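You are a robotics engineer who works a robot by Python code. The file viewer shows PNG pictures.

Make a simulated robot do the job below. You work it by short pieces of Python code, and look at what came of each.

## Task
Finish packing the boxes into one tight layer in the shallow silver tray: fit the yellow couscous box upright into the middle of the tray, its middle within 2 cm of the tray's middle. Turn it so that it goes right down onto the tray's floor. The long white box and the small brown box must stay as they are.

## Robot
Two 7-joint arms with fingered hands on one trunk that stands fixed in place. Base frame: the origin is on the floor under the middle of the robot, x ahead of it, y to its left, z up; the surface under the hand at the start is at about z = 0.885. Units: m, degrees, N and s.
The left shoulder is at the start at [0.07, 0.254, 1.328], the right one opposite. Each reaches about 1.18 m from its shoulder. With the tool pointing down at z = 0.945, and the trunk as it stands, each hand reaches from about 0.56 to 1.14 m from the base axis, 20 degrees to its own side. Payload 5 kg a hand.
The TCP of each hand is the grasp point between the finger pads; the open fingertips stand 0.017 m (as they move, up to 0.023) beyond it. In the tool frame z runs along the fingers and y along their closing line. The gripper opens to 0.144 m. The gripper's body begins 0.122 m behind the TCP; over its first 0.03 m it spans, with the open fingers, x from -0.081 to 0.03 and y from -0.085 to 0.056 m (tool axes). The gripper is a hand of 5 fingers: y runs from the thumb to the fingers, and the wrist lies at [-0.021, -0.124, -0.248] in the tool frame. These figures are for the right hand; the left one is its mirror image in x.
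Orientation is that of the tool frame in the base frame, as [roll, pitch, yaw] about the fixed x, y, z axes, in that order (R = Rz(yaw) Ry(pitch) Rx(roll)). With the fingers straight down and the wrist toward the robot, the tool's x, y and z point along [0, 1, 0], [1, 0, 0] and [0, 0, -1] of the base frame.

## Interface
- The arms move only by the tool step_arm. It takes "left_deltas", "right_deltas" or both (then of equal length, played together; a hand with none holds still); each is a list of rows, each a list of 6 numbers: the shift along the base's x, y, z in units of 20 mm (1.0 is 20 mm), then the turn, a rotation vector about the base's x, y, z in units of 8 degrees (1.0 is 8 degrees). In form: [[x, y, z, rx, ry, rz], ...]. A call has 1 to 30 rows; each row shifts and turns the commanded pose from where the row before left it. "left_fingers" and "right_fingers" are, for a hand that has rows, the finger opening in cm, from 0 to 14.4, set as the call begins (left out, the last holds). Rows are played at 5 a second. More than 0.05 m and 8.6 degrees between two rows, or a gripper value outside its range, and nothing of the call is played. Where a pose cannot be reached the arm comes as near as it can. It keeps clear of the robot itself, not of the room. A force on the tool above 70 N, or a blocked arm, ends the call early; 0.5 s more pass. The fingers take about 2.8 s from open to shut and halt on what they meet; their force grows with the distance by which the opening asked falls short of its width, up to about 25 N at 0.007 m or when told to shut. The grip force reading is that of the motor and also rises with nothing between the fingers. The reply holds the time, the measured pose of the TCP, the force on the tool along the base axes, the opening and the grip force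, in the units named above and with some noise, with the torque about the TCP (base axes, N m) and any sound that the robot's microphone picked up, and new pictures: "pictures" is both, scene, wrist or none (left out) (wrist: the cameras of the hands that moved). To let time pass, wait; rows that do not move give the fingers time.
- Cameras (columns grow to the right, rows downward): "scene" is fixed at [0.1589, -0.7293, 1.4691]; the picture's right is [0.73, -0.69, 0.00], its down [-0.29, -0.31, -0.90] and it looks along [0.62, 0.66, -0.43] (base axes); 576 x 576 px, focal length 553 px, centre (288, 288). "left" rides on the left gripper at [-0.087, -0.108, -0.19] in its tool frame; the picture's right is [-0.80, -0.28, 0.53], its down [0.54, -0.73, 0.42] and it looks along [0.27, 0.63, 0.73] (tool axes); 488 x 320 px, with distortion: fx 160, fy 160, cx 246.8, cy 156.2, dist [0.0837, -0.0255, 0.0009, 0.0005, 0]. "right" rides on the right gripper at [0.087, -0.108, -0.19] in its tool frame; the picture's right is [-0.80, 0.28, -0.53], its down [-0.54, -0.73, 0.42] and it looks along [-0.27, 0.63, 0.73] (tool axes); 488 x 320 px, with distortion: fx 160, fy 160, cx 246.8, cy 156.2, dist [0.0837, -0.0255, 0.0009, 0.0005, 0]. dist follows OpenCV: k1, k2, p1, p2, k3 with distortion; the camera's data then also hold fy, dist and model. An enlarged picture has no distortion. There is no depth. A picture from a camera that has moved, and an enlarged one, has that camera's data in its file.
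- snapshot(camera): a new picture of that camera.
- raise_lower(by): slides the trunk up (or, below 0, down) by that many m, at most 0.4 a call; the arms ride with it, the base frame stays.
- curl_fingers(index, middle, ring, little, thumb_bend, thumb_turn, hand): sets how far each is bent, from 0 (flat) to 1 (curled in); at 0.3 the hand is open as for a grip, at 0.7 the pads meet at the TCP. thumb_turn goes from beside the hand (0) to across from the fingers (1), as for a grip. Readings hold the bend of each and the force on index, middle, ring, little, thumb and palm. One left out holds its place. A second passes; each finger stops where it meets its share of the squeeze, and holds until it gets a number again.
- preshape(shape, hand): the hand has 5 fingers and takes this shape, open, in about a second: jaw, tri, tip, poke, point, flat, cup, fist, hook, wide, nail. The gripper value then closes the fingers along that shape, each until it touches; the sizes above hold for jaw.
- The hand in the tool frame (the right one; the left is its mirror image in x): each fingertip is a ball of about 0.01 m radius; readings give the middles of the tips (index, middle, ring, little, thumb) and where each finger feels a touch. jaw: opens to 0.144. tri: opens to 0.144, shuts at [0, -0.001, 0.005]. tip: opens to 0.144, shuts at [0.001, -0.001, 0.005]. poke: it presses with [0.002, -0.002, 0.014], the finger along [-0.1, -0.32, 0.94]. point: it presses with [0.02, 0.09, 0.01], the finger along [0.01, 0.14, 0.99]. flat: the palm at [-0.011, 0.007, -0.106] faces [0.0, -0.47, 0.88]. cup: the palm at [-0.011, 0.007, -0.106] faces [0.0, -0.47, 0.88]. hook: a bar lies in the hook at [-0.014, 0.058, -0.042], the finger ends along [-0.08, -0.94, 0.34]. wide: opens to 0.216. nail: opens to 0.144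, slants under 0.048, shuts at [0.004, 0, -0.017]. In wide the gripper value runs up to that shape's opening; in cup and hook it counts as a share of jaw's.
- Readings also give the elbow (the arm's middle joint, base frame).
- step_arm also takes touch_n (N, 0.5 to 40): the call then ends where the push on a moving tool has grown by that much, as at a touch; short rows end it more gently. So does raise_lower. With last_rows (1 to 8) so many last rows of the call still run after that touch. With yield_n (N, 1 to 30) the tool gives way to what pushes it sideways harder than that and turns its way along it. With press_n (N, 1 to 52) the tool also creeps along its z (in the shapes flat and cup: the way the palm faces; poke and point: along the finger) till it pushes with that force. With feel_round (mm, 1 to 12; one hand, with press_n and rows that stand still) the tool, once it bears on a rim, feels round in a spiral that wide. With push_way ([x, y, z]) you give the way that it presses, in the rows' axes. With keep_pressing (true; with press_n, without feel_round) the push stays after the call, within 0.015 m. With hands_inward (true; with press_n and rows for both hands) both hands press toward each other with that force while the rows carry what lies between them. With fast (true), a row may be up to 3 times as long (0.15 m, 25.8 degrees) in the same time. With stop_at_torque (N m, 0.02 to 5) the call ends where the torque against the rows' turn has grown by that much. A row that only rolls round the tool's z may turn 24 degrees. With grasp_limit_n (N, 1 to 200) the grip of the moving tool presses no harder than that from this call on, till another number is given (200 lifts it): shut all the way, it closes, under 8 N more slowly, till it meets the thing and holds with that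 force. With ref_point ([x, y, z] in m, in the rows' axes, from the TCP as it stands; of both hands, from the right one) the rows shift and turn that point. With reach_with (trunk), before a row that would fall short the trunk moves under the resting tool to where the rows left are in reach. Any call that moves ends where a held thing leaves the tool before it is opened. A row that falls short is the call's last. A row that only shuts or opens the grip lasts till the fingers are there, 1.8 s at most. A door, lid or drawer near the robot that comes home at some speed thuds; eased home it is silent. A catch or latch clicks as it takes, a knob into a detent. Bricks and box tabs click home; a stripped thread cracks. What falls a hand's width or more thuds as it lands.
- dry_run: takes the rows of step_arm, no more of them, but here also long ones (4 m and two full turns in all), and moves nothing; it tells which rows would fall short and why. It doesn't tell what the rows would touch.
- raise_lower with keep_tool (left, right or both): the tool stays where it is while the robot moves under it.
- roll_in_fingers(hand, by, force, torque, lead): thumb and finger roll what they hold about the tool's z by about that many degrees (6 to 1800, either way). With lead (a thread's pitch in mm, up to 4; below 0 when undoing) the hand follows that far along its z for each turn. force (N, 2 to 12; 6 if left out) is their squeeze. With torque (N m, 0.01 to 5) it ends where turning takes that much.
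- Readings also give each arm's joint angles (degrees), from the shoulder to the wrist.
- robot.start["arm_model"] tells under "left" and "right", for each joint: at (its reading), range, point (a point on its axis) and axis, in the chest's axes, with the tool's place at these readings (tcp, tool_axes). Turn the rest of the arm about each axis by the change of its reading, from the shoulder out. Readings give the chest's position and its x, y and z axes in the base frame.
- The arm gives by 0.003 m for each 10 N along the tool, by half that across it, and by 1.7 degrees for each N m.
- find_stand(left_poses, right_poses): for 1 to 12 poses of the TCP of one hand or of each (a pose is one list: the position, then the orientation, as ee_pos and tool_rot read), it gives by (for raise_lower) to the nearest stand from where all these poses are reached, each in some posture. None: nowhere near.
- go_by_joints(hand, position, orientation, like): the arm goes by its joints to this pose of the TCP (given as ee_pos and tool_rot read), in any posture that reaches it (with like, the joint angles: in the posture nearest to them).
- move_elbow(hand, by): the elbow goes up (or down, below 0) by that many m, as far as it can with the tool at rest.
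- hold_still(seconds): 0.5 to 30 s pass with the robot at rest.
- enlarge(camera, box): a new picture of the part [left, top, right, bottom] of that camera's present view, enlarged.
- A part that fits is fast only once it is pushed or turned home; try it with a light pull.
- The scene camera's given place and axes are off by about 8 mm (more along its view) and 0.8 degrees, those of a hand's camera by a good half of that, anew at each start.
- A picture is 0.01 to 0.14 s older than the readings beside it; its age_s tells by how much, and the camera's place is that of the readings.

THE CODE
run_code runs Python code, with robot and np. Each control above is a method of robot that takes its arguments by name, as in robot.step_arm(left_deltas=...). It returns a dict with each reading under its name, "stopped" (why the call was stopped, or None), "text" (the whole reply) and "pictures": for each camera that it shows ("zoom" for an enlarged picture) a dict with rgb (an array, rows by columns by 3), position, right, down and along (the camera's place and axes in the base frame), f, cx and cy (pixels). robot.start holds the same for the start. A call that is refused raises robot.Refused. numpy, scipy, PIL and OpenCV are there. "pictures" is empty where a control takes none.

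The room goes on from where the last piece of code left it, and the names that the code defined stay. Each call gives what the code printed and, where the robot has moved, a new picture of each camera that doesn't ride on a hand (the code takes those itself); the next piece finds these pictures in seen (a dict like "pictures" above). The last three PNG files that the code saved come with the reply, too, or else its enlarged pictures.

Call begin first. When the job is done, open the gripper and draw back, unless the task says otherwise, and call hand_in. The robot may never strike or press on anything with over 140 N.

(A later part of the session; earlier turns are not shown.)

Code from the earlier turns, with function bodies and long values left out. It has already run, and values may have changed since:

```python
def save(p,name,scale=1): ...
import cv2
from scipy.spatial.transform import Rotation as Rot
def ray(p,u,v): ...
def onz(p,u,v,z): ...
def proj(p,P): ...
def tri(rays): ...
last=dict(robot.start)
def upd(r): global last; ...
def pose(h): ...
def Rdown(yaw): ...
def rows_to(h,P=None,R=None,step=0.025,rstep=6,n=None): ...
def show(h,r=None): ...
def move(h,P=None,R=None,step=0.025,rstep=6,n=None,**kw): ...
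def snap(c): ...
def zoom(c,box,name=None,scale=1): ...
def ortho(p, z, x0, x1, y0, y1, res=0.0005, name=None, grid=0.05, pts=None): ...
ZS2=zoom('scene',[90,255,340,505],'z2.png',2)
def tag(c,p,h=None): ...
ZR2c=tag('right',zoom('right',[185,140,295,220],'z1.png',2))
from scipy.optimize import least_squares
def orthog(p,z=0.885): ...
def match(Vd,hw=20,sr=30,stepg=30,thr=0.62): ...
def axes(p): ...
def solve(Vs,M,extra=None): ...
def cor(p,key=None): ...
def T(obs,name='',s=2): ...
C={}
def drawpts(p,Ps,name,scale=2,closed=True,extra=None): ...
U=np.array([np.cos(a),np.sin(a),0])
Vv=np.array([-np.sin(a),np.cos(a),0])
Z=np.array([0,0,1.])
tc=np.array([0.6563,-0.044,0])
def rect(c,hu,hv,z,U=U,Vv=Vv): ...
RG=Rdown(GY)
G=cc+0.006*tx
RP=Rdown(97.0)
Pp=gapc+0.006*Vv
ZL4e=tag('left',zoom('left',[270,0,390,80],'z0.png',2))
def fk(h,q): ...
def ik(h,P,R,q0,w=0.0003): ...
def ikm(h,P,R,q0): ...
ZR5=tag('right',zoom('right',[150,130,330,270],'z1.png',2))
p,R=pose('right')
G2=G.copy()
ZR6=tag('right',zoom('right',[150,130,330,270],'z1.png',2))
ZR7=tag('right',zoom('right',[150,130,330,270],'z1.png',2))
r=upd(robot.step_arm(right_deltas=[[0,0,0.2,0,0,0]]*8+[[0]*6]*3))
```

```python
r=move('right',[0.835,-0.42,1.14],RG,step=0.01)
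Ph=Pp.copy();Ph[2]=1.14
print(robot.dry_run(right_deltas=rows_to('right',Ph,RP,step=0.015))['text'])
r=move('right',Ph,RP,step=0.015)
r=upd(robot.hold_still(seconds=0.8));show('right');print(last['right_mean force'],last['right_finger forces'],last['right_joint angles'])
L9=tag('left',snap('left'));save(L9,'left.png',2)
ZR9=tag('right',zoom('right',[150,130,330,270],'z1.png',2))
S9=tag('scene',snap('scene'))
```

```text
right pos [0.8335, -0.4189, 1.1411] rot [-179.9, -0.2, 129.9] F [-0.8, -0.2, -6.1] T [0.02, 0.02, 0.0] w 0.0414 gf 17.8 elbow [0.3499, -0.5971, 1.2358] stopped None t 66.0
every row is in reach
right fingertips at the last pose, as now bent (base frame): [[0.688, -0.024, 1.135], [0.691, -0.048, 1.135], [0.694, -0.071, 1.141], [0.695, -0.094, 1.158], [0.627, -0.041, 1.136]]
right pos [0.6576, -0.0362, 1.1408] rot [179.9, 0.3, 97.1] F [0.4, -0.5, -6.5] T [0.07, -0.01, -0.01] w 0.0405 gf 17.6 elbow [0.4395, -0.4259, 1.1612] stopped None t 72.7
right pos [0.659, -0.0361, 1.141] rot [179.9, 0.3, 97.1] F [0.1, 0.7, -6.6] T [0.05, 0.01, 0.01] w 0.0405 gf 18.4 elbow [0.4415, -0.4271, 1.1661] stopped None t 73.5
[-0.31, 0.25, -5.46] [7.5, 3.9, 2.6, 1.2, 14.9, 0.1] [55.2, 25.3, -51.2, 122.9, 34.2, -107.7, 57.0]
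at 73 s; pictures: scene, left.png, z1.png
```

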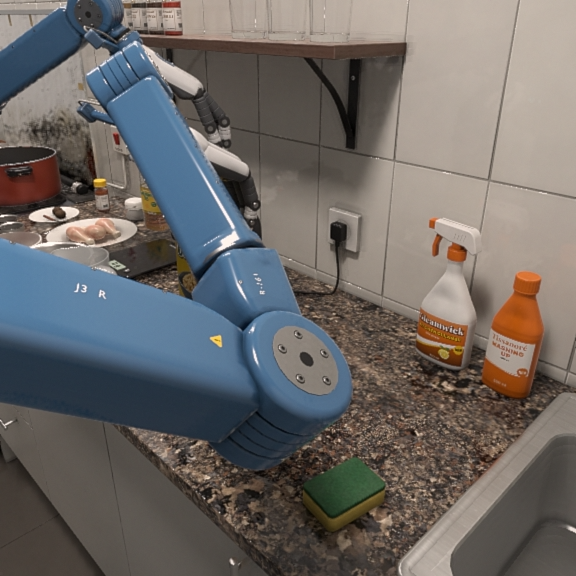

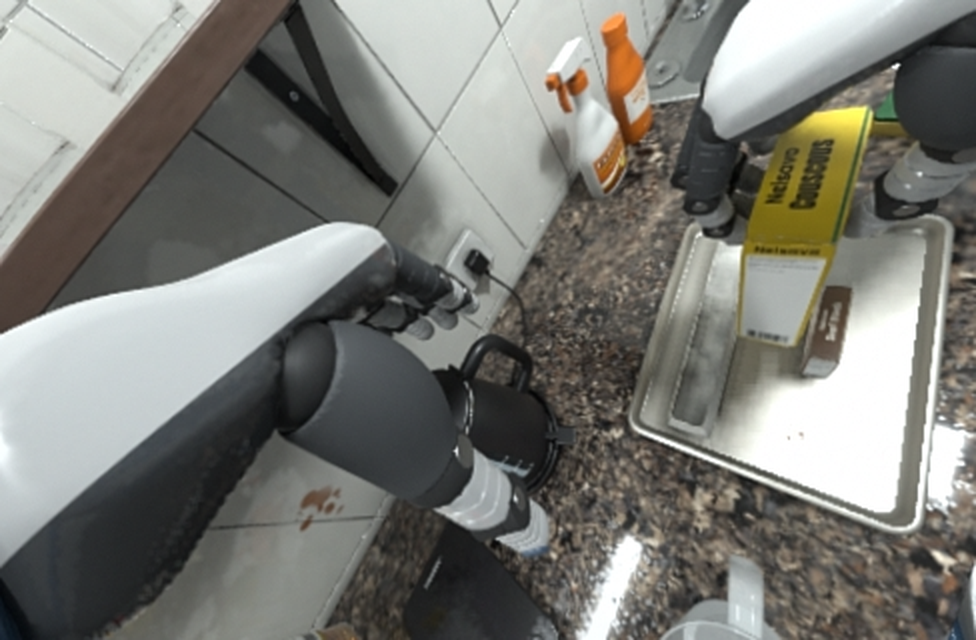

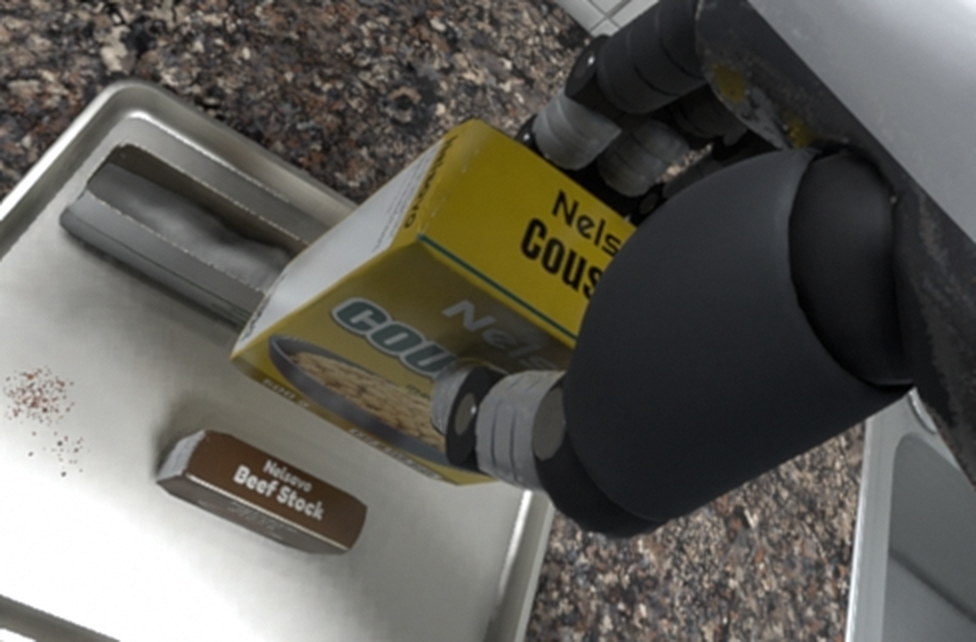

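```python
Ph=Pp.copy();Ph[2]=1.108
r=move('right',Ph,RP,step=0.006)
r=upd(robot.hold_still(seconds=0.8));show('right')
ZL10=tag('left',zoom('left',[330,70,480,200],'z0.png',2))
ZR10=tag('right',zoom('right',[160,140,300,255],'z1.png',2))
```

```text
right pos [0.6556, -0.0392, 1.1075] rot [-179.9, 0.3, 97.1] F [-0.5, -0.6, -4.4] T [0.04, -0.01, -0.02] w 0.0405 gf 17.8 elbow [0.4216, -0.4387, 1.1486] stopped None t 75.1
right pos [0.6557, -0.0389, 1.108] rot [-180.0, 0.3, 97.1] F [0.5, -0.5, -5.9] T [0.03, 0.02, 0.01] w 0.0405 gf 17.5 elbow [0.4216, -0.4387, 1.1486] stopped None t 75.9
at 76 s; pictures: scene, z0.png, z1.png
```

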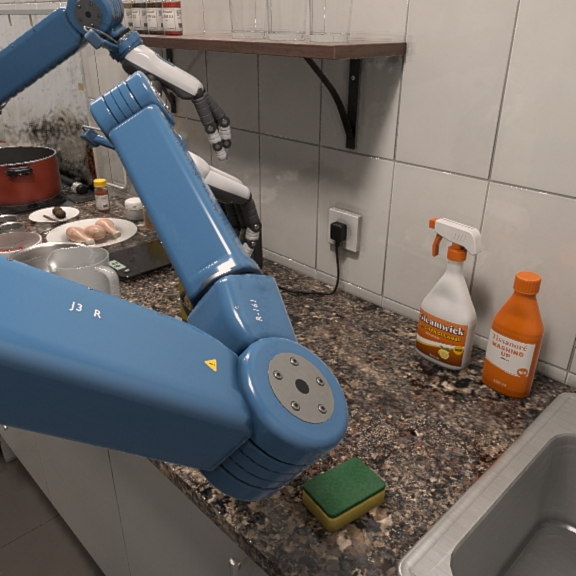

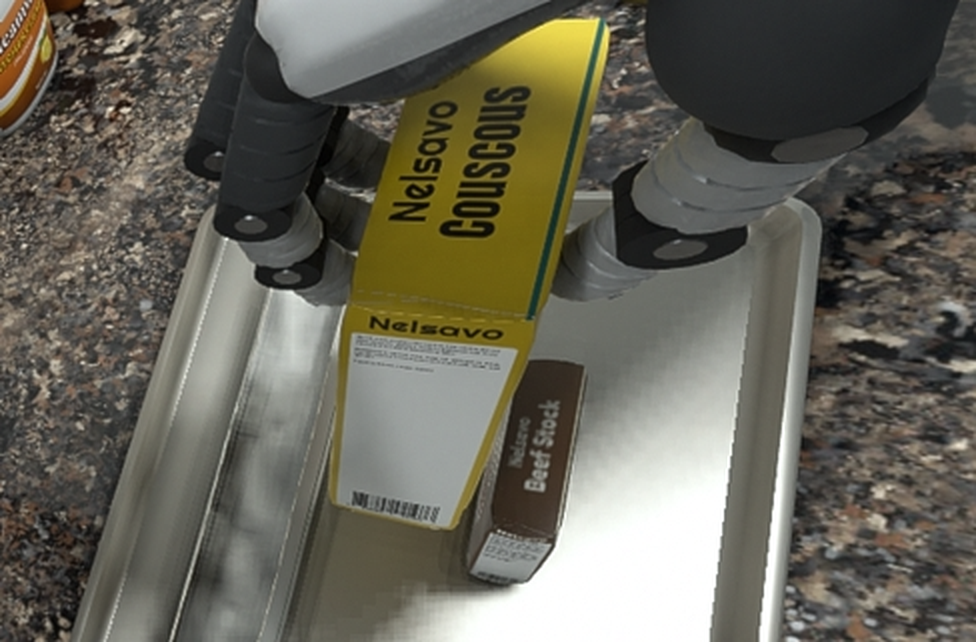

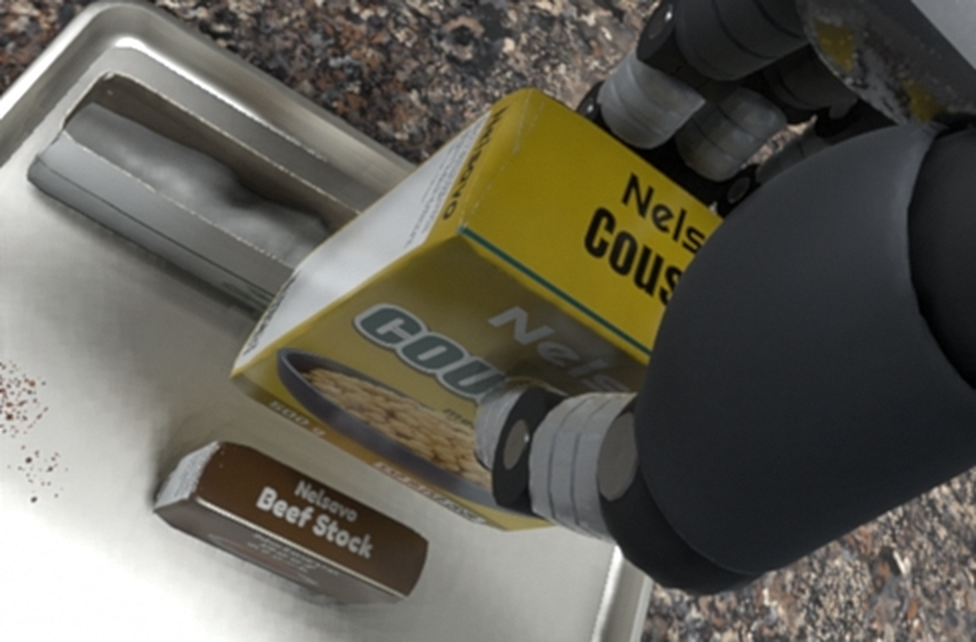

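```python
def uv_(P): return np.array([P@U,P@Vv,P[2]])
loc={'TFL':(-1,1,1),'TFR':(-1,-1,1),'TBL':(1,1,1),'TBR':(1,-1,1),'BFL':(-1,1,-1),'BFR':(-1,-1,-1),'BBL':(1,1,-1),'BBR':(1,-1,-1)}
half=np.array([0.0207,0.0543,0.0835])
def fitbox(obs,c0):
    def f(x):
        Rb=Rot.from_rotvec(x[3:])*Rot.from_euler('z',7,degrees=True);e=[]
        for n,p,u,v in obs:
            e.append(proj(cor(p),x[:3]+Rb.apply(half*loc[n]))[0]-(np.array([u,v])+0.5)/2+0.5)
        return np.concatenate(e)
    s=least_squares(f,np.r_[c0,0,0,0],x_scale=[.001]*3+[.01]*3)
    Rb=Rot.from_rotvec(s.x[3:])*Rot.from_euler('z',7,degrees=True)
    rv=np.degrees(s.x[3:]);print('centre',s.x[:3],'uvz',uv_(s.x[:3]),'rot about U,V,Z',np.array([rv@U,rv@Vv,rv[2]]),'res',s.fun.round(1))
    for n in loc: print(n,uv_(s.x[:3]+Rb.apply(half*loc[n])))
    return s.x[:3],Rot.from_rotvec(s.x[3:])
bc,bR=fitbox([('TFL',ZL10,535,321),('TBL',ZL10,348,304),('TFR',ZL10,610,20),('BFL',ZL10,453,531),('BBL',ZL10,330,503),('TFL',ZR10,458,231),('TBL',ZR10,530,87),('BFL',ZR10,230,377),('BFR',ZR10,500,531)],[0.657,-0.044,1.06])
for n,o in (('brown bl',[(ZL10,492,523),(ZR10,222,441)]),('brown br',[(ZL10,528,360),(ZR10,428,539)]),('brown fl',[(ZL10,556,540),(ZR10,191,499)])):
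    print(uv_(T(o,n)))
print('white front face bottom',uv_(onz(cor(ZL10),292/2,620/2,0.895)),uv_(onz(cor(ZR10),28/2,178/2,0.892)),uv_(onz(cor(ZR10),255/2,318/2,0.892)))
```

```text
centre [ 0.6562 -0.0461  1.0595] uvz [ 0.6457 -0.1257  1.0595] rot about U,V,Z [ 0.7621 -0.0547 -1.9355] res [-0.9 -1.1 -0.1 -0.7 -0.3 -2.5 -1.5 -2.   0.8 -0.8 -1.7  0.7 -0.9 -0.7  0.4  1.6 -3.9 -1.2]
TFL [ 0.6267 -0.0719  1.1437]
TFR [ 0.6231 -0.1804  1.1422]
TBL [ 0.6681 -0.0733  1.1437]
TBR [ 0.6644 -0.1818  1.1422]
BFL [ 0.6269 -0.0697  0.9767]
BFR [ 0.6233 -0.1782  0.9752]
BBL [ 0.6683 -0.0711  0.9767]
BBR [ 0.6646 -0.1796  0.9753]
brown bl [ 0.618  -0.0044  0.9624] [0.9 0.9]
[ 0.6129 -0.0797  0.9624]
brown br [ 0.6274 -0.0838  0.9658] [0.3 0.3]
[ 0.6125 -0.1596  0.9658]
brown fl [ 0.5985 -0.0067  0.9594] [0.3 0.3]
[ 0.5932 -0.0795  0.9594]
white front face bottom [ 0.6763 -0.0319  0.895 ] [0.6825 0.0313 0.892 ] [ 0.6764 -0.0766  0.892 ]
at 76 s; pictures: none, as the robot has not moved
```

```python
def greenline(p,a,b,z,w=7):
    a=np.array(a)/2;b=np.array(b)/2;n=(b-a)[::-1]*[1,-1];n/=np.linalg.norm(n)
    im=p['rgb'][:,:,0].astype(np.float32);P=[]
    for s in np.linspace(0.05,0.95,25):
        t=np.linspace(-w,w,57);q=a+(b-a)*s+t[:,None]*n
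        g=cv2.remap(im,q[:,0].astype(np.float32)[None],q[:,1].astype(np.float32)[None],cv2.INTER_CUBIC)[0]
        q0=q[np.argmin(g)];P.append(onz(cor(p),q0[0],q0[1],z))
    P=np.array(P);c=P.mean(0);d=np.linalg.svd(P-c)[2][0];d*=-np.sign(d[1])
    print('dir',np.degrees(np.arctan2(d[1],d[0])).round(2),'mid',c,'uv',uv_(c),'rms',np.cross(P-c,d)[:,2].std().round(5))
greenline(ZR2c,(314,340),(586,502),1.053,4)
greenline(ZR6,(416,240),(572,335),1.053,4)
greenline(ZR7,(415,235),(572,335),1.053,4)
greenline(ZL4e,(655,28),(781,137),1.053,2)
print('now')
greenline(ZR10,(461,230),(648,362),1.143,4)
greenline(ZL10,(529,320),(603,22),1.143,3)
```

```text
dir -50.03 mid [ 0.8519 -0.4429  1.053 ] uv [ 0.7915 -0.5434  1.053 ] rms 3e-05
dir -50.23 mid [ 0.8319 -0.4204  1.053 ] uv [ 0.7744 -0.5186  1.053 ] rms 2e-05
dir -51.54 mid [ 0.8327 -0.421   1.053 ] uv [ 0.7751 -0.5194  1.053 ] rms 3e-05
dir -49.97 mid [ 0.8495 -0.4406  1.053 ] uv [ 0.7894 -0.5409  1.053 ] rms 3e-05
now
dir -85.37 mid [ 0.635  -0.0206  1.143 ] uv [ 0.6277 -0.0979  1.143 ] rms 2e-05
dir -84.58 mid [ 0.6363 -0.0454  1.143 ] uv [ 0.626  -0.1226  1.143 ] rms 0.00012
at 76 s; pictures: none, as the robot has not moved
```

```python
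p,R=pose('right')
dR=Rot.from_rotvec(np.radians(-0.7)*U+np.radians(1.8)*Z)
ct=0.647*U-0.1235*Vv+bc[2]*Z
Rt_=dR*R;Pt=ct+dR.apply(p-bc)
print(Pt,Rt_.as_euler('xyz',degrees=True))
r=move('right',Pt,Rt_,n=3)
r=upd(robot.hold_still(seconds=0.6));show('right')
r=move('right',Pt-0.035*Z,Rt_,step=0.003,touch_n=2.0)
r=upd(robot.hold_still(seconds=0.8));show('right');print(last['right_mean force'])
ZL11=tag('left',zoom('left',[340,100,470,210],'z0.png',2))
ZR11=tag('right',zoom('right',[160,140,300,255],'z1.png',2))
p,R=pose('right');print(uv_(p),uv_(Pt))
```

```text
[ 0.6564 -0.0359  1.1079] [-179.9878    0.9999   98.9002]
right pos [0.657, -0.0356, 1.1074] rot [179.9, 0.7, 98.9] F [0.9, 0.2, -5.4] T [0.04, 0.02, -0.02] w 0.0408 gf 18.1 elbow [0.4253, -0.4412, 1.1472] stopped None t 76.9
right pos [0.6569, -0.0357, 1.1075] rot [179.9, 0.6, 98.8] F [-0.7, 0.0, -5.7] T [0.11, 0.02, 0.0] w 0.0408 gf 18.0 elbow [0.4224, -0.4419, 1.148] stopped None t 77.5
right pos [0.6565, -0.0365, 1.0727] rot [-179.8, 1.3, 98.8] F [-0.6, 0.7, -5.1] T [0.04, -0.01, 0.03] w 0.0402 gf 18.3 elbow [0.4127, -0.4447, 1.1371] stopped None t 81.0
right pos [0.6566, -0.0364, 1.0727] rot [-179.8, 1.3, 98.8] F [0.0, 0.4, -5.7] T [0.03, 0.01, 0.04] w 0.0406 gf 17.9 elbow [0.4127, -0.4447, 1.1371] stopped None t 81.8
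[0.14, 0.0, -5.66]
[ 0.6473 -0.1161  1.0727] [ 0.6472 -0.1157  1.1079]
at 82 s; pictures: scene, z0.png, z1.png
```

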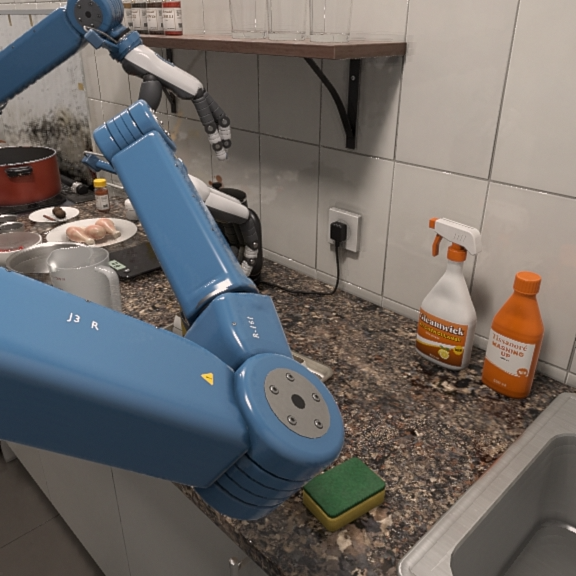

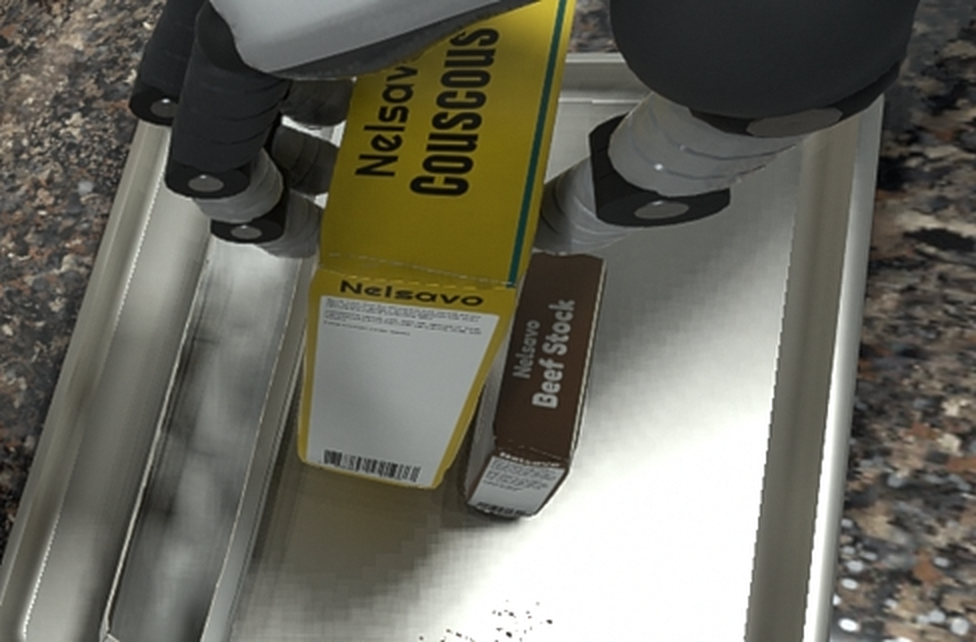

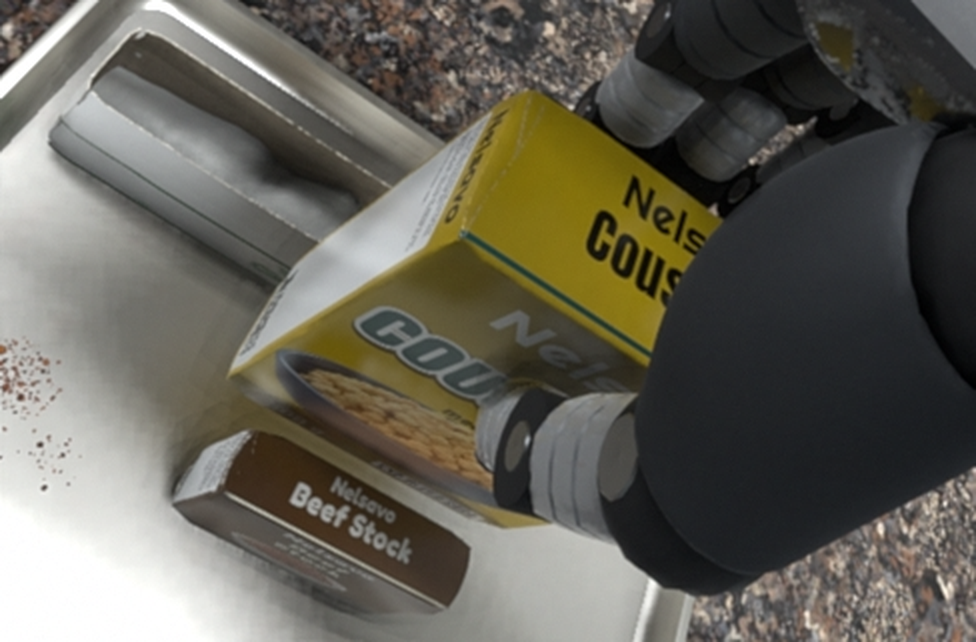

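```python
bc,bR=fitbox([('TFL',ZL11,519,287),('TBL',ZL11,317,268),('BFL',ZL11,438,490),('BBL',ZL11,298,461),('TFL',ZR11,460,234),('TBL',ZR11,532,89),('BFL',ZR11,228,375),('BFR',ZR11,498,529)],[0.657,-0.044,1.03])
greenline(ZL11,(512,285),(561,2),bc[2]+0.0835,3)
r=upd(robot.step_arm(right_deltas=[[0,0,-0.15,0,0,0]]*14,touch_n=2.0));show('right')
r=upd(robot.hold_still(seconds=0.8));show('right');print(last['right_mean force'])
ZL12=tag('left',zoom('left',[340,110,460,210],'z0.png',2))
ZR12=tag('right',zoom('right',[160,140,300,255],'z1.png',2))
p,R=pose('right');print(uv_(p))
```

```text
centre [ 0.6572 -0.0413  1.027 ] uvz [ 0.6473 -0.1211  1.027 ] rot about U,V,Z [ 0.3255 -0.2102  0.4624] res [-0.4 -1.   0.7 -1.6 -2.2 -2.3  1.8 -1.4 -1.2  0.6 -0.7 -2.2 -0.2  2.4 -3.2 -1.4]
TFL [ 0.6258 -0.0675  1.1107]
TFR [ 0.6267 -0.1761  1.1101]
TBL [ 0.6672 -0.0671  1.1109]
TBR [ 0.6681 -0.1757  1.1103]
BFL [ 0.6264 -0.0665  0.9437]
BFR [ 0.6273 -0.1751  0.9431]
BBL [ 0.6678 -0.0662  0.9439]
BBR [ 0.6687 -0.1748  0.9433]
dir -82.09 mid [ 0.6366 -0.0335  1.1105] uv [ 0.6278 -0.1108  1.1105] rms 0.00011
right pos [0.6576, -0.034, 1.0298] rot [-179.8, 1.3, 98.9] F [-0.2, 0.4, -6.0] T [0.06, 0.0, 0.01] w 0.0406 gf 17.0 elbow [0.3975, -0.4472, 1.118] stopped None t 85.1
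right pos [0.6576, -0.0345, 1.0299] rot [-179.8, 1.3, 98.8] F [-0.2, 0.2, -5.9] T [0.06, 0.06, 0.01] w 0.0406 gf 18.3 elbow [0.3975, -0.4472, 1.118] stopped None t 85.9
[0.15, 0.07, -5.36]
[ 0.6485 -0.1144  1.0299]
at 86 s; pictures: scene, z0.png, z1.png
```

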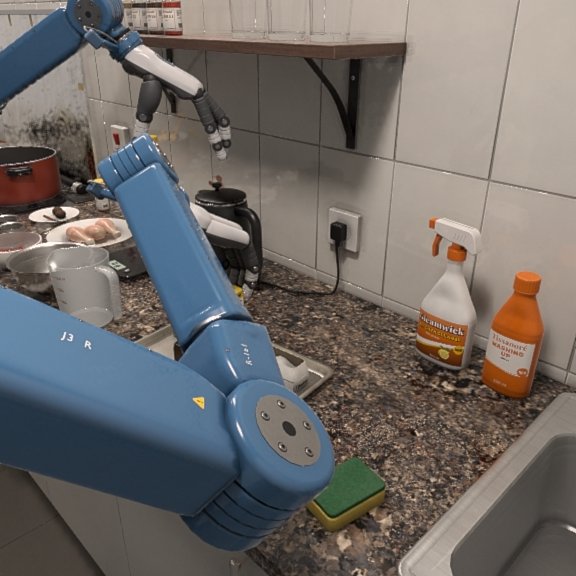

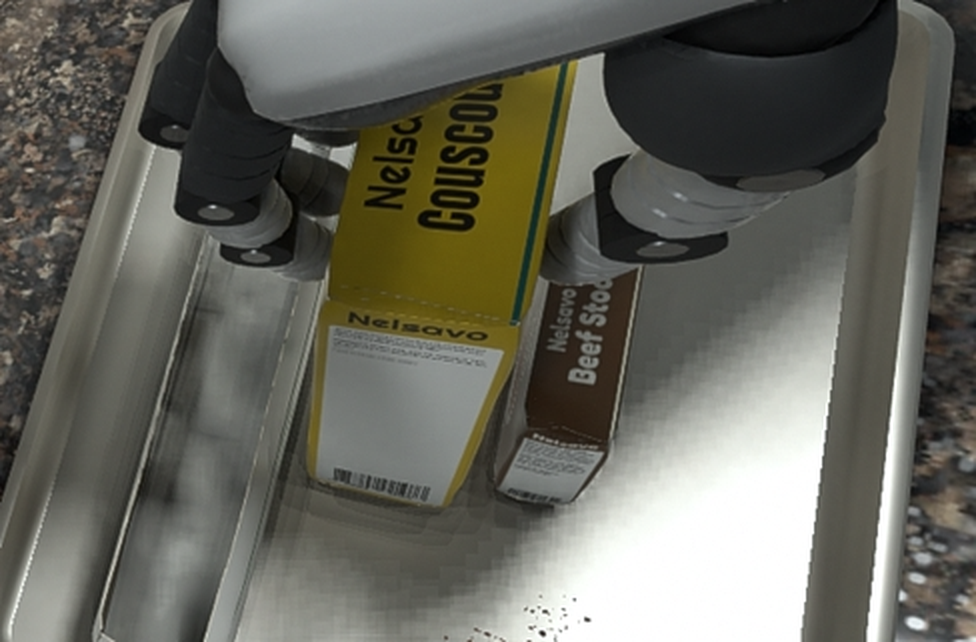

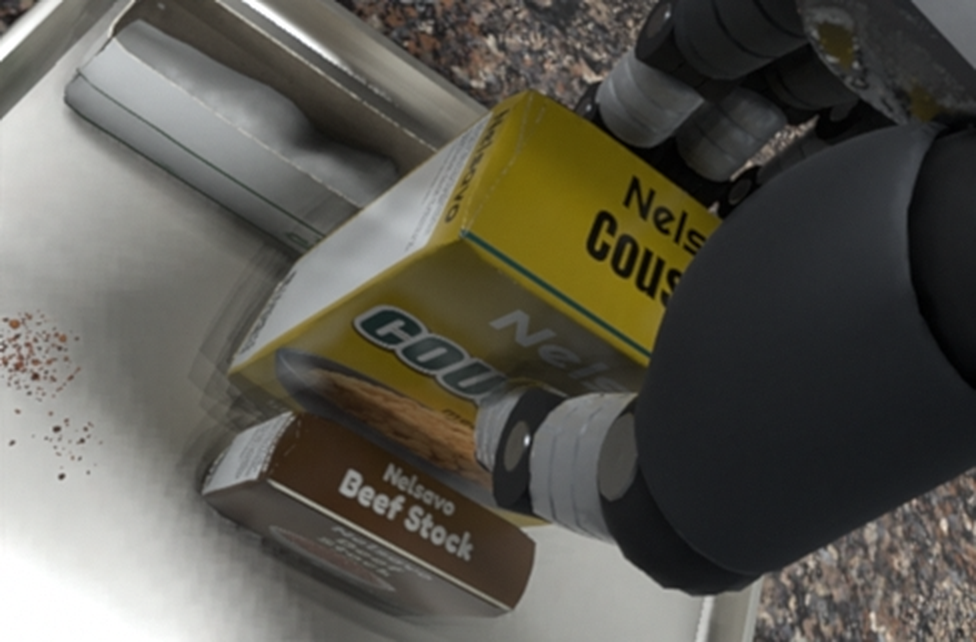

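```python
d=(-0.0008*U-0.003*Vv)/0.02/2
r=upd(robot.step_arm(right_deltas=[list(d)+[0,0,0]]*2+[[0]*6]*2));show('right')
r=upd(robot.step_arm(right_deltas=[[0,0,-0.05,0,0,0]]*18,touch_n=4.0));show('right')
r=upd(robot.hold_still(seconds=1.0));show('right');print(last['right_mean force'],last['right_finger forces'])
p,R=pose('right');print(uv_(p))
ZL13=tag('left',zoom('left',[340,110,460,210],'z0.png',2))
ZR13=tag('right',zoom('right',[160,140,300,255],'z1.png',2))
```

```text
right pos [0.6561, -0.037, 1.0316] rot [-179.8, 1.3, 98.8] F [1.1, -0.7, -5.4] T [0.08, 0.0, -0.02] w 0.0406 gf 17.8 elbow [0.3951, -0.4501, 1.1153] stopped None t 86.7
right pos [0.6573, -0.0394, 1.0217] rot [-179.8, 1.4, 98.8] F [-0.9, 0.2, -5.2] T [0.01, 0.02, -0.04] w 0.0407 gf 17.5 elbow [0.3909, -0.456, 1.1171] stopped stopped in row 11 (right hand): the force on the tool changed by as much as was asked; the commanded pose now lies on the row's line, as far along as the tool got t 89.5
right pos [0.6573, -0.0393, 1.0217] rot [-179.8, 1.4, 98.8] F [0.1, -0.4, -4.8] T [0.0, 0.04, -0.01] w 0.0407 gf 17.8 elbow [0.3909, -0.456, 1.1171] stopped None t 90.5
[-0.1, -0.12, -4.64] [8.6, 4.1, 2.5, 0.7, 15.9, 0.0]
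[ 0.6476 -0.1191  1.0217]
at 90 s; pictures: scene, z0.png, z1.png
```

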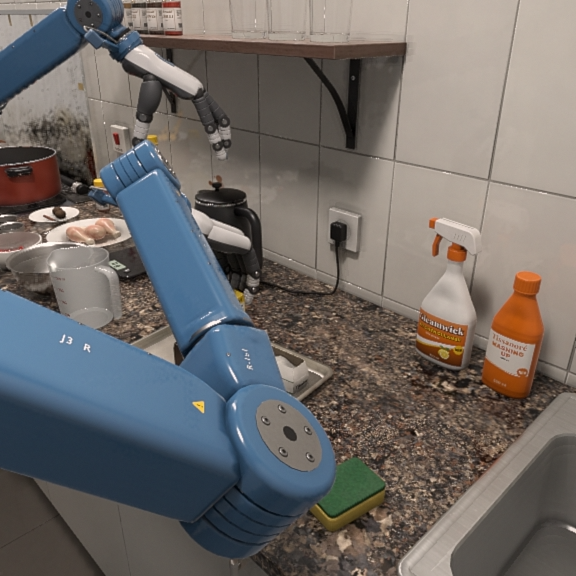

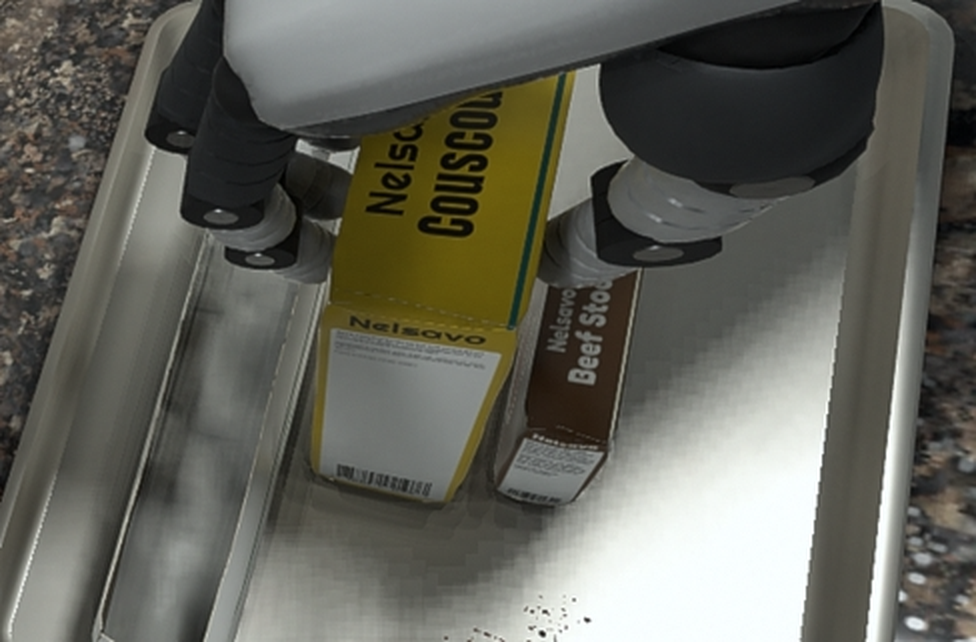

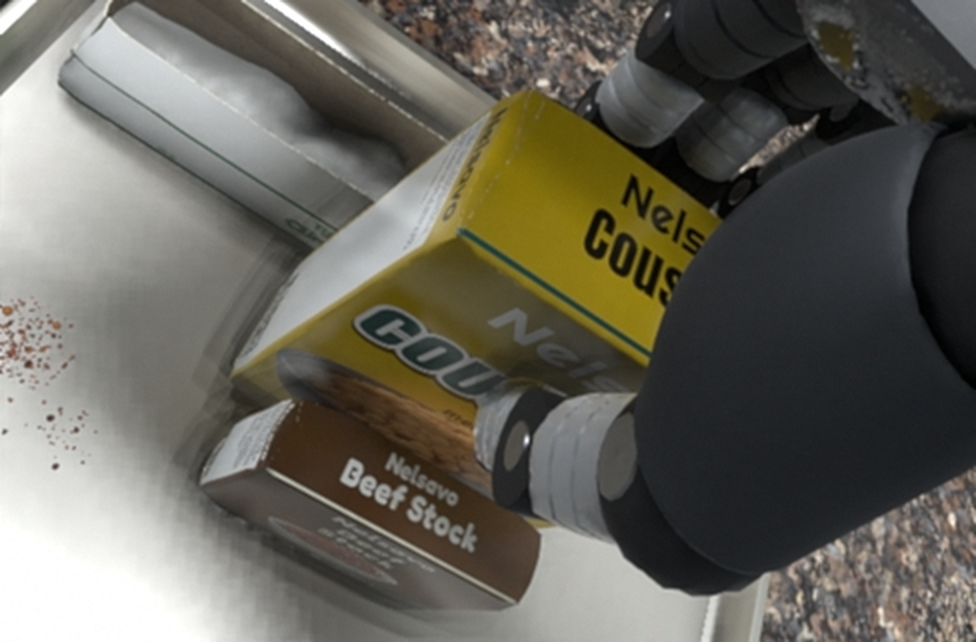

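```python
for i in range(5):
    r=upd(robot.step_arm(right_deltas=[[0,0,-0.035,0,0,0]]+[[0]*6]*4));show('right');print(last['right_mean force'])
    if last['right_mean force'][2]>-1.0: break
ZL14=tag('left',zoom('left',[340,110,460,210],'z0.png',2))
```

```text
right pos [0.657, -0.0384, 1.0226] rot [-179.9, 1.4, 98.9] F [0.1, 0.4, -2.8] T [-0.04, -0.02, 0.01] w 0.0407 gf 18.1 elbow [0.3909, -0.456, 1.1171] stopped None t 91.5
[0.21, 0.25, -3.78]
right pos [0.6569, -0.0385, 1.0226] rot [-179.9, 1.4, 98.9] F [1.6, -0.5, -2.5] T [-0.02, -0.03, 0.02] w 0.0407 gf 18.1 elbow [0.3909, -0.456, 1.1171] stopped None t 92.6
[0.85, 0.61, -2.71]
right pos [0.6569, -0.0389, 1.0223] rot [-179.9, 1.4, 99.1] F [1.0, 1.1, -0.9] T [-0.05, 0.02, 0.08] w 0.0414 gf 17.6 elbow [0.392, -0.4538, 1.117] stopped None t 93.7
[0.46, 1.09, -0.66]
at 94 s; pictures: scene, z0.png
```

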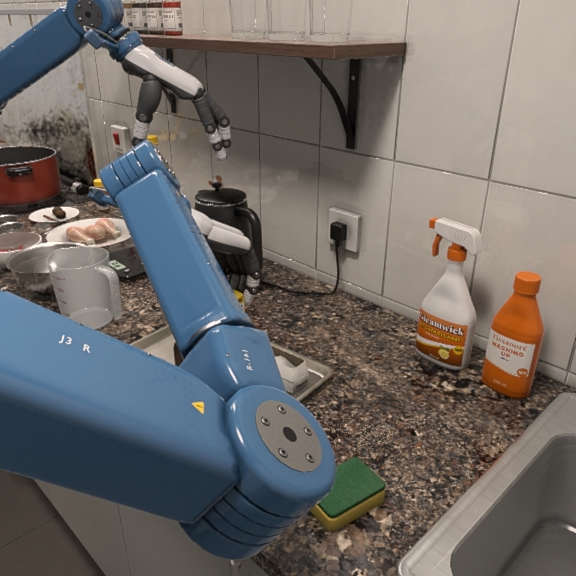

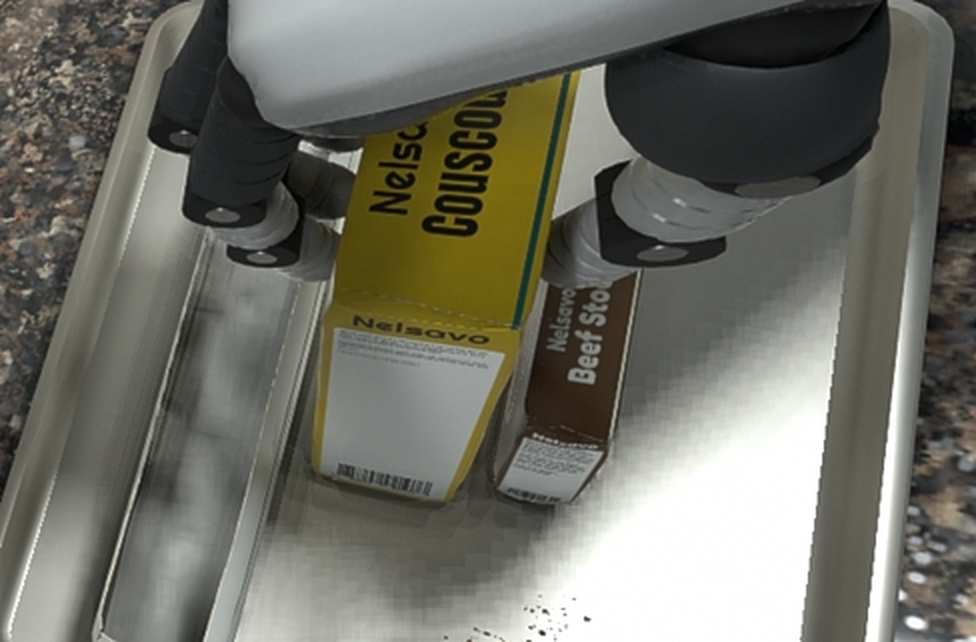

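```python
r=upd(robot.step_arm(right_deltas=[[0]*6]*5,right_fingers=5.4));show('right');print(last['right_finger forces'])
r=upd(robot.step_arm(right_deltas=[[0]*6]*6,right_fingers=9.0));show('right');print(last['right_finger forces'],last['right_mean force'])
ZL15=tag('left',zoom('left',[340,110,460,210],'z0.png',2))
ZR15=tag('right',zoom('right',[160,140,300,255],'z1.png',2))
```

```text
right pos [0.6573, -0.0405, 1.0227] rot [-179.9, 1.4, 99.0] F [0.0, 0.3, -0.5] T [0.01, 0.01, 0.01] w 0.0538 gf 0.1 elbow [0.3923, -0.4544, 1.1173] stopped None t 97.2
[0.0, 0.1, 0.0, 0.1, 0.0, 0.0]
right pos [0.6573, -0.0405, 1.0227] rot [-179.9, 1.4, 98.8] F [1.0, -0.1, 0.2] T [-0.02, 0.0, 0.02] w 0.0892 gf 0.1 elbow [0.3923, -0.4544, 1.1173] stopped None t 99.3
[0.0, 0.0, 0.0, 0.1, 0.0, 0.0] [-0.25, -0.01, 0.14]
at 99 s; pictures: scene, z0.png, z1.png
```

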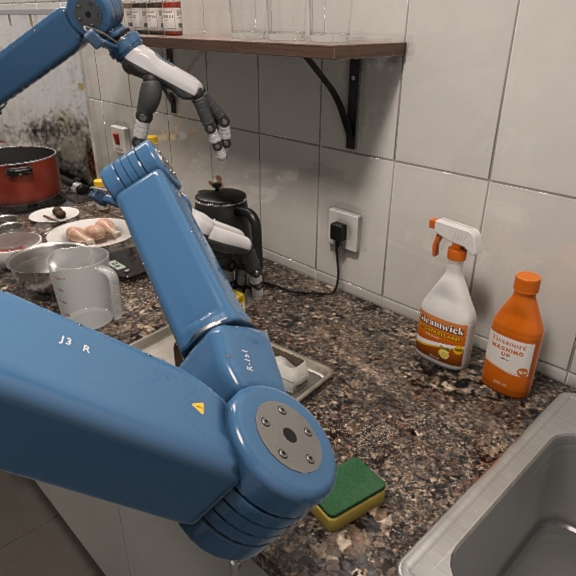

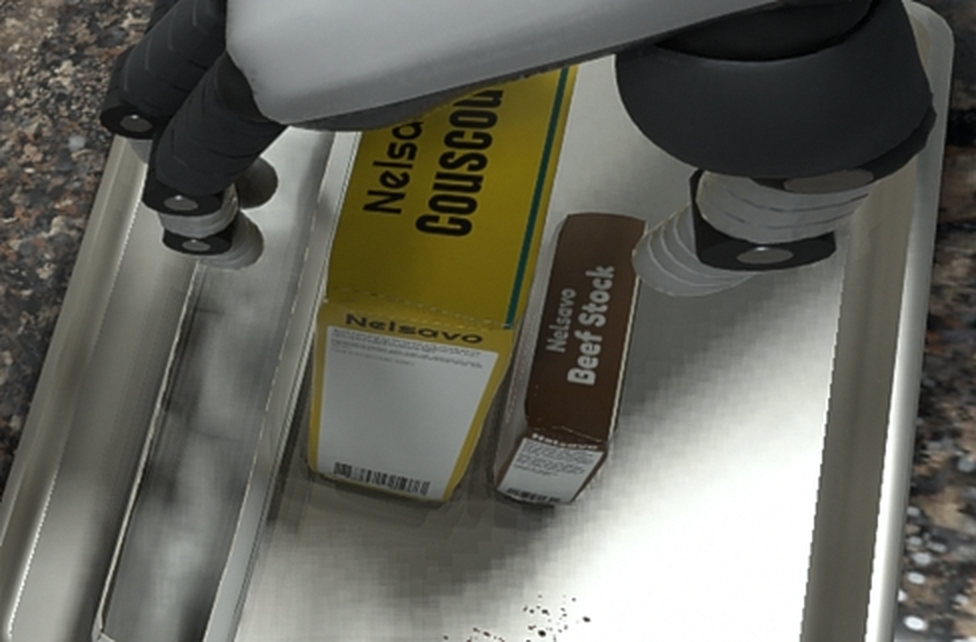

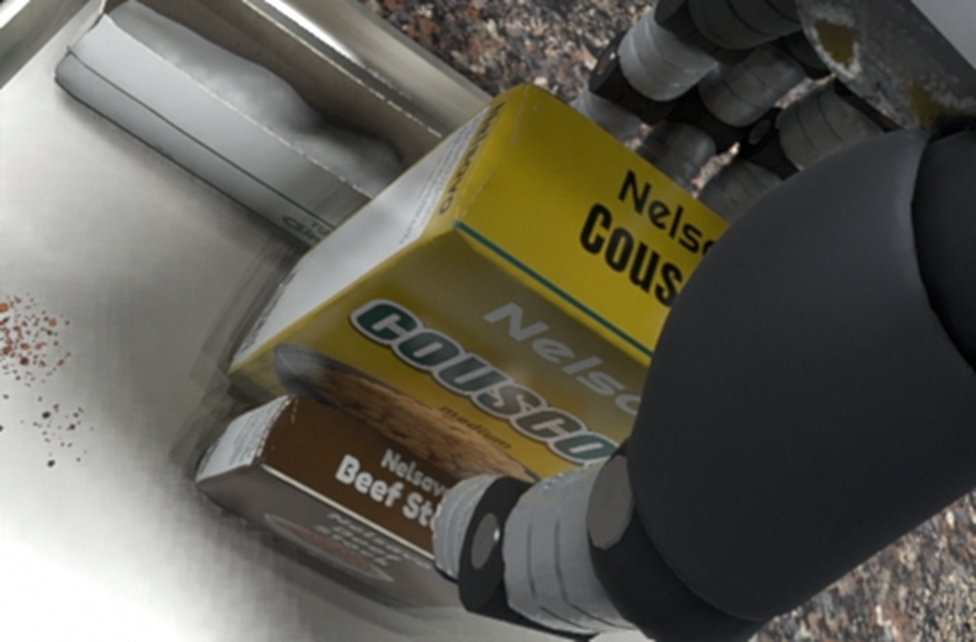

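```python
r=upd(robot.step_arm(right_deltas=[[0,0,0.3,0,0,0]]*10+[[0,0,0.8,0,0,0]]*6));show('right')
Pe=[0.70,-0.44,1.23]
print(robot.dry_run(right_deltas=rows_to('right',Pe,Rdown(120)))['text'])
r=move('right',Pe,Rdown(120),step=0.02,right_fingers=14.4)
r=upd(robot.hold_still(seconds=2.0))
ZL16=tag('left',zoom('left',[290,100,488,290],'z0.png',2))
ZR16=tag('right',zoom('right',[0,0,220,170],'z1.png',2))
```

```text
right pos [0.6574, -0.0379, 1.1765] rot [-180.0, 1.4, 98.8] F [-0.2, 0.1, -0.1] T [0.0, -0.01, 0.0] w 0.0893 gf 0.0 elbow [0.4603, -0.4476, 1.2214] stopped None t 103.0
every row is in reach
right fingertips at the last pose, as now bent (base frame): [[0.742, -0.406, 1.223], [0.755, -0.428, 1.224], [0.767, -0.447, 1.229], [0.78, -0.464, 1.246], [0.651, -0.47, 1.225]]
right pos [0.6993, -0.4399, 1.2282] rot [179.9, 0.0, 120.3] F [0.4, 0.4, -0.5] T [-0.03, 0.02, 0.01] w 0.137 gf 0.1 elbow [0.2355, -0.682, 1.3028] stopped None t 108.5
at 111 s; pictures: scene, z0.png, z1.png
```

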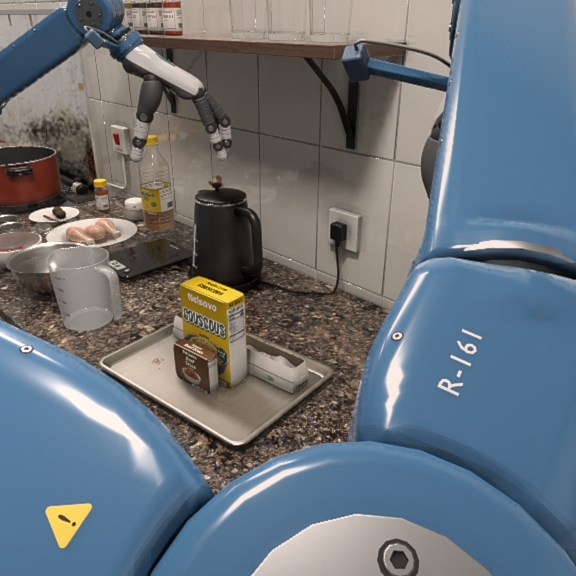

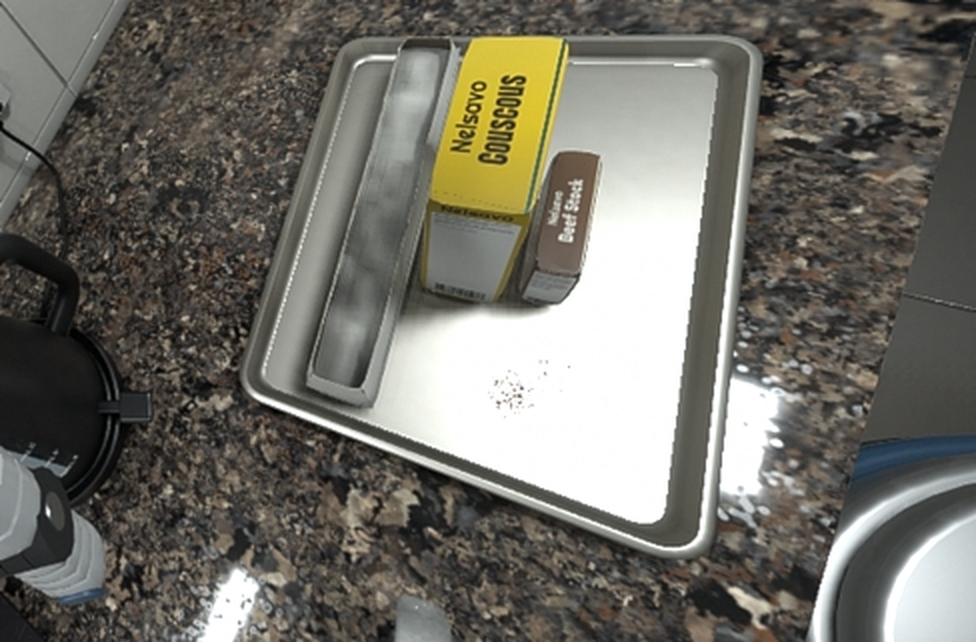

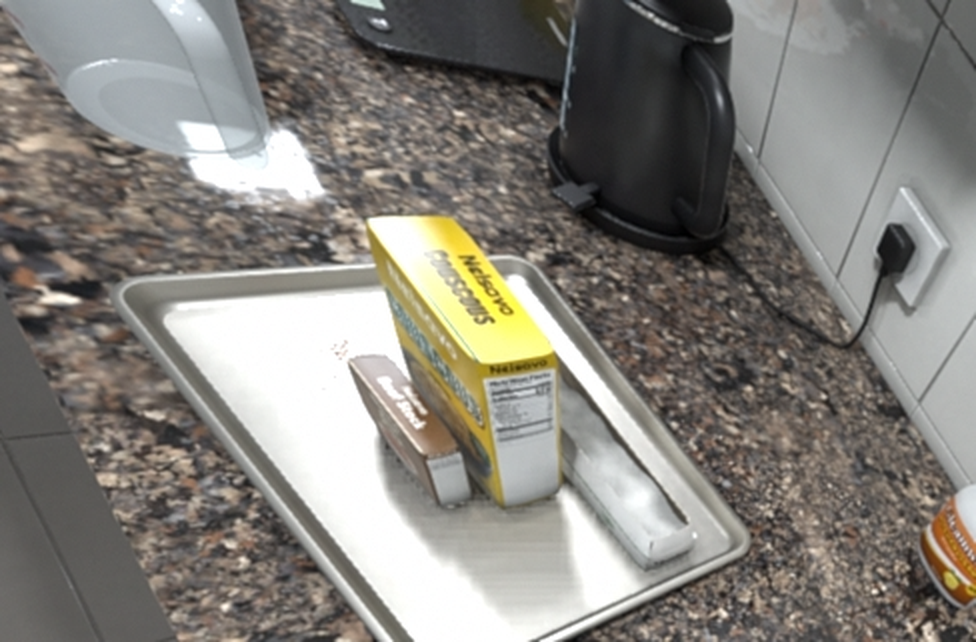

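```python
ZS16=tag('scene',zoom('scene',[90,255,340,505],'z2.png',2))
F={}
F['TFL']=T([(ZL16,531,211),(ZR16,367,218)],'TFL');F['TBL']=T([(ZL16,428,203),(ZR16,449,216)],'TBL')
F['TFR']=T([(ZL16,569,39),(ZR16,479,365)],'TFR');F['TBR']=T([(ZL16,471,38),(ZR16,555,353)],'TBR')
c=np.mean(list(F.values()),0);print('top centre',c,'offset from tray middle mm',1000*np.linalg.norm((c-tc)[:2]))
w=(F['TFR']-F['TFL']+F['TBR']-F['TBL'])/2;print('long axis',np.degrees(np.arctan2(w[1],w[0])))
a=ZS2['rgb'].astype(float);b=ZS16['rgb'].astype(float)
for n,(u0,v0,u1,v1) in dict(brown=(200,215,290,315),white=(440,240,505,320),tray=(20,225,80,275)).items():
    A=cv2.cvtColor(ZS2['rgb'],cv2.COLOR_RGB2GRAY)[v0:v1,u0:u1];Bm=cv2.cvtColor(ZS16['rgb'],cv2.COLOR_RGB2GRAY)[v0-8:v1+8,u0-8:u1+8]
    _,mx,_,l=cv2.minMaxLoc(cv2.matchTemplate(Bm,A,cv2.TM_CCOEFF_NORMED));print(n,'shift px',l[0]-8,l[1]-8,round(mx,2))
show('right');show('left')
```

```text
TFL [0.6302 0.0029 1.0591] [0.5 0.5]
TBL [0.6714 0.0111 1.0565] [0.1 0.1]
TFR [ 0.6424 -0.1046  1.0568] [0.6 0.6]
TBR [ 0.6842 -0.1     1.0568] [0.4 0.4]
top centre [ 0.657  -0.0477  1.0573] offset from tray middle mm 3.738376034054366
long axis -83.4740262353391
brown shift px 0 0 0.98
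white shift px 0 0 1.0
tray shift px 0 0 0.98
right pos [0.6994, -0.4399, 1.2282] rot [179.9, -0.1, 120.3] F [-0.1, -0.5, -0.3] T [-0.01, 0.02, 0.0] w 0.137 gf 0.0 elbow [0.2355, -0.682, 1.3028] stopped None t 110.5
left pos [0.7697, 0.1837, 1.23] rot [-179.8, 0.2, 55.2] F [0.1, 0.2, -0.6] T [0.01, -0.03, -0.02] w 0.1437 gf 0.0 elbow [0.4134, 0.5514, 1.2738] stopped None t 110.5
at 113 s; pictures: z2.png
```

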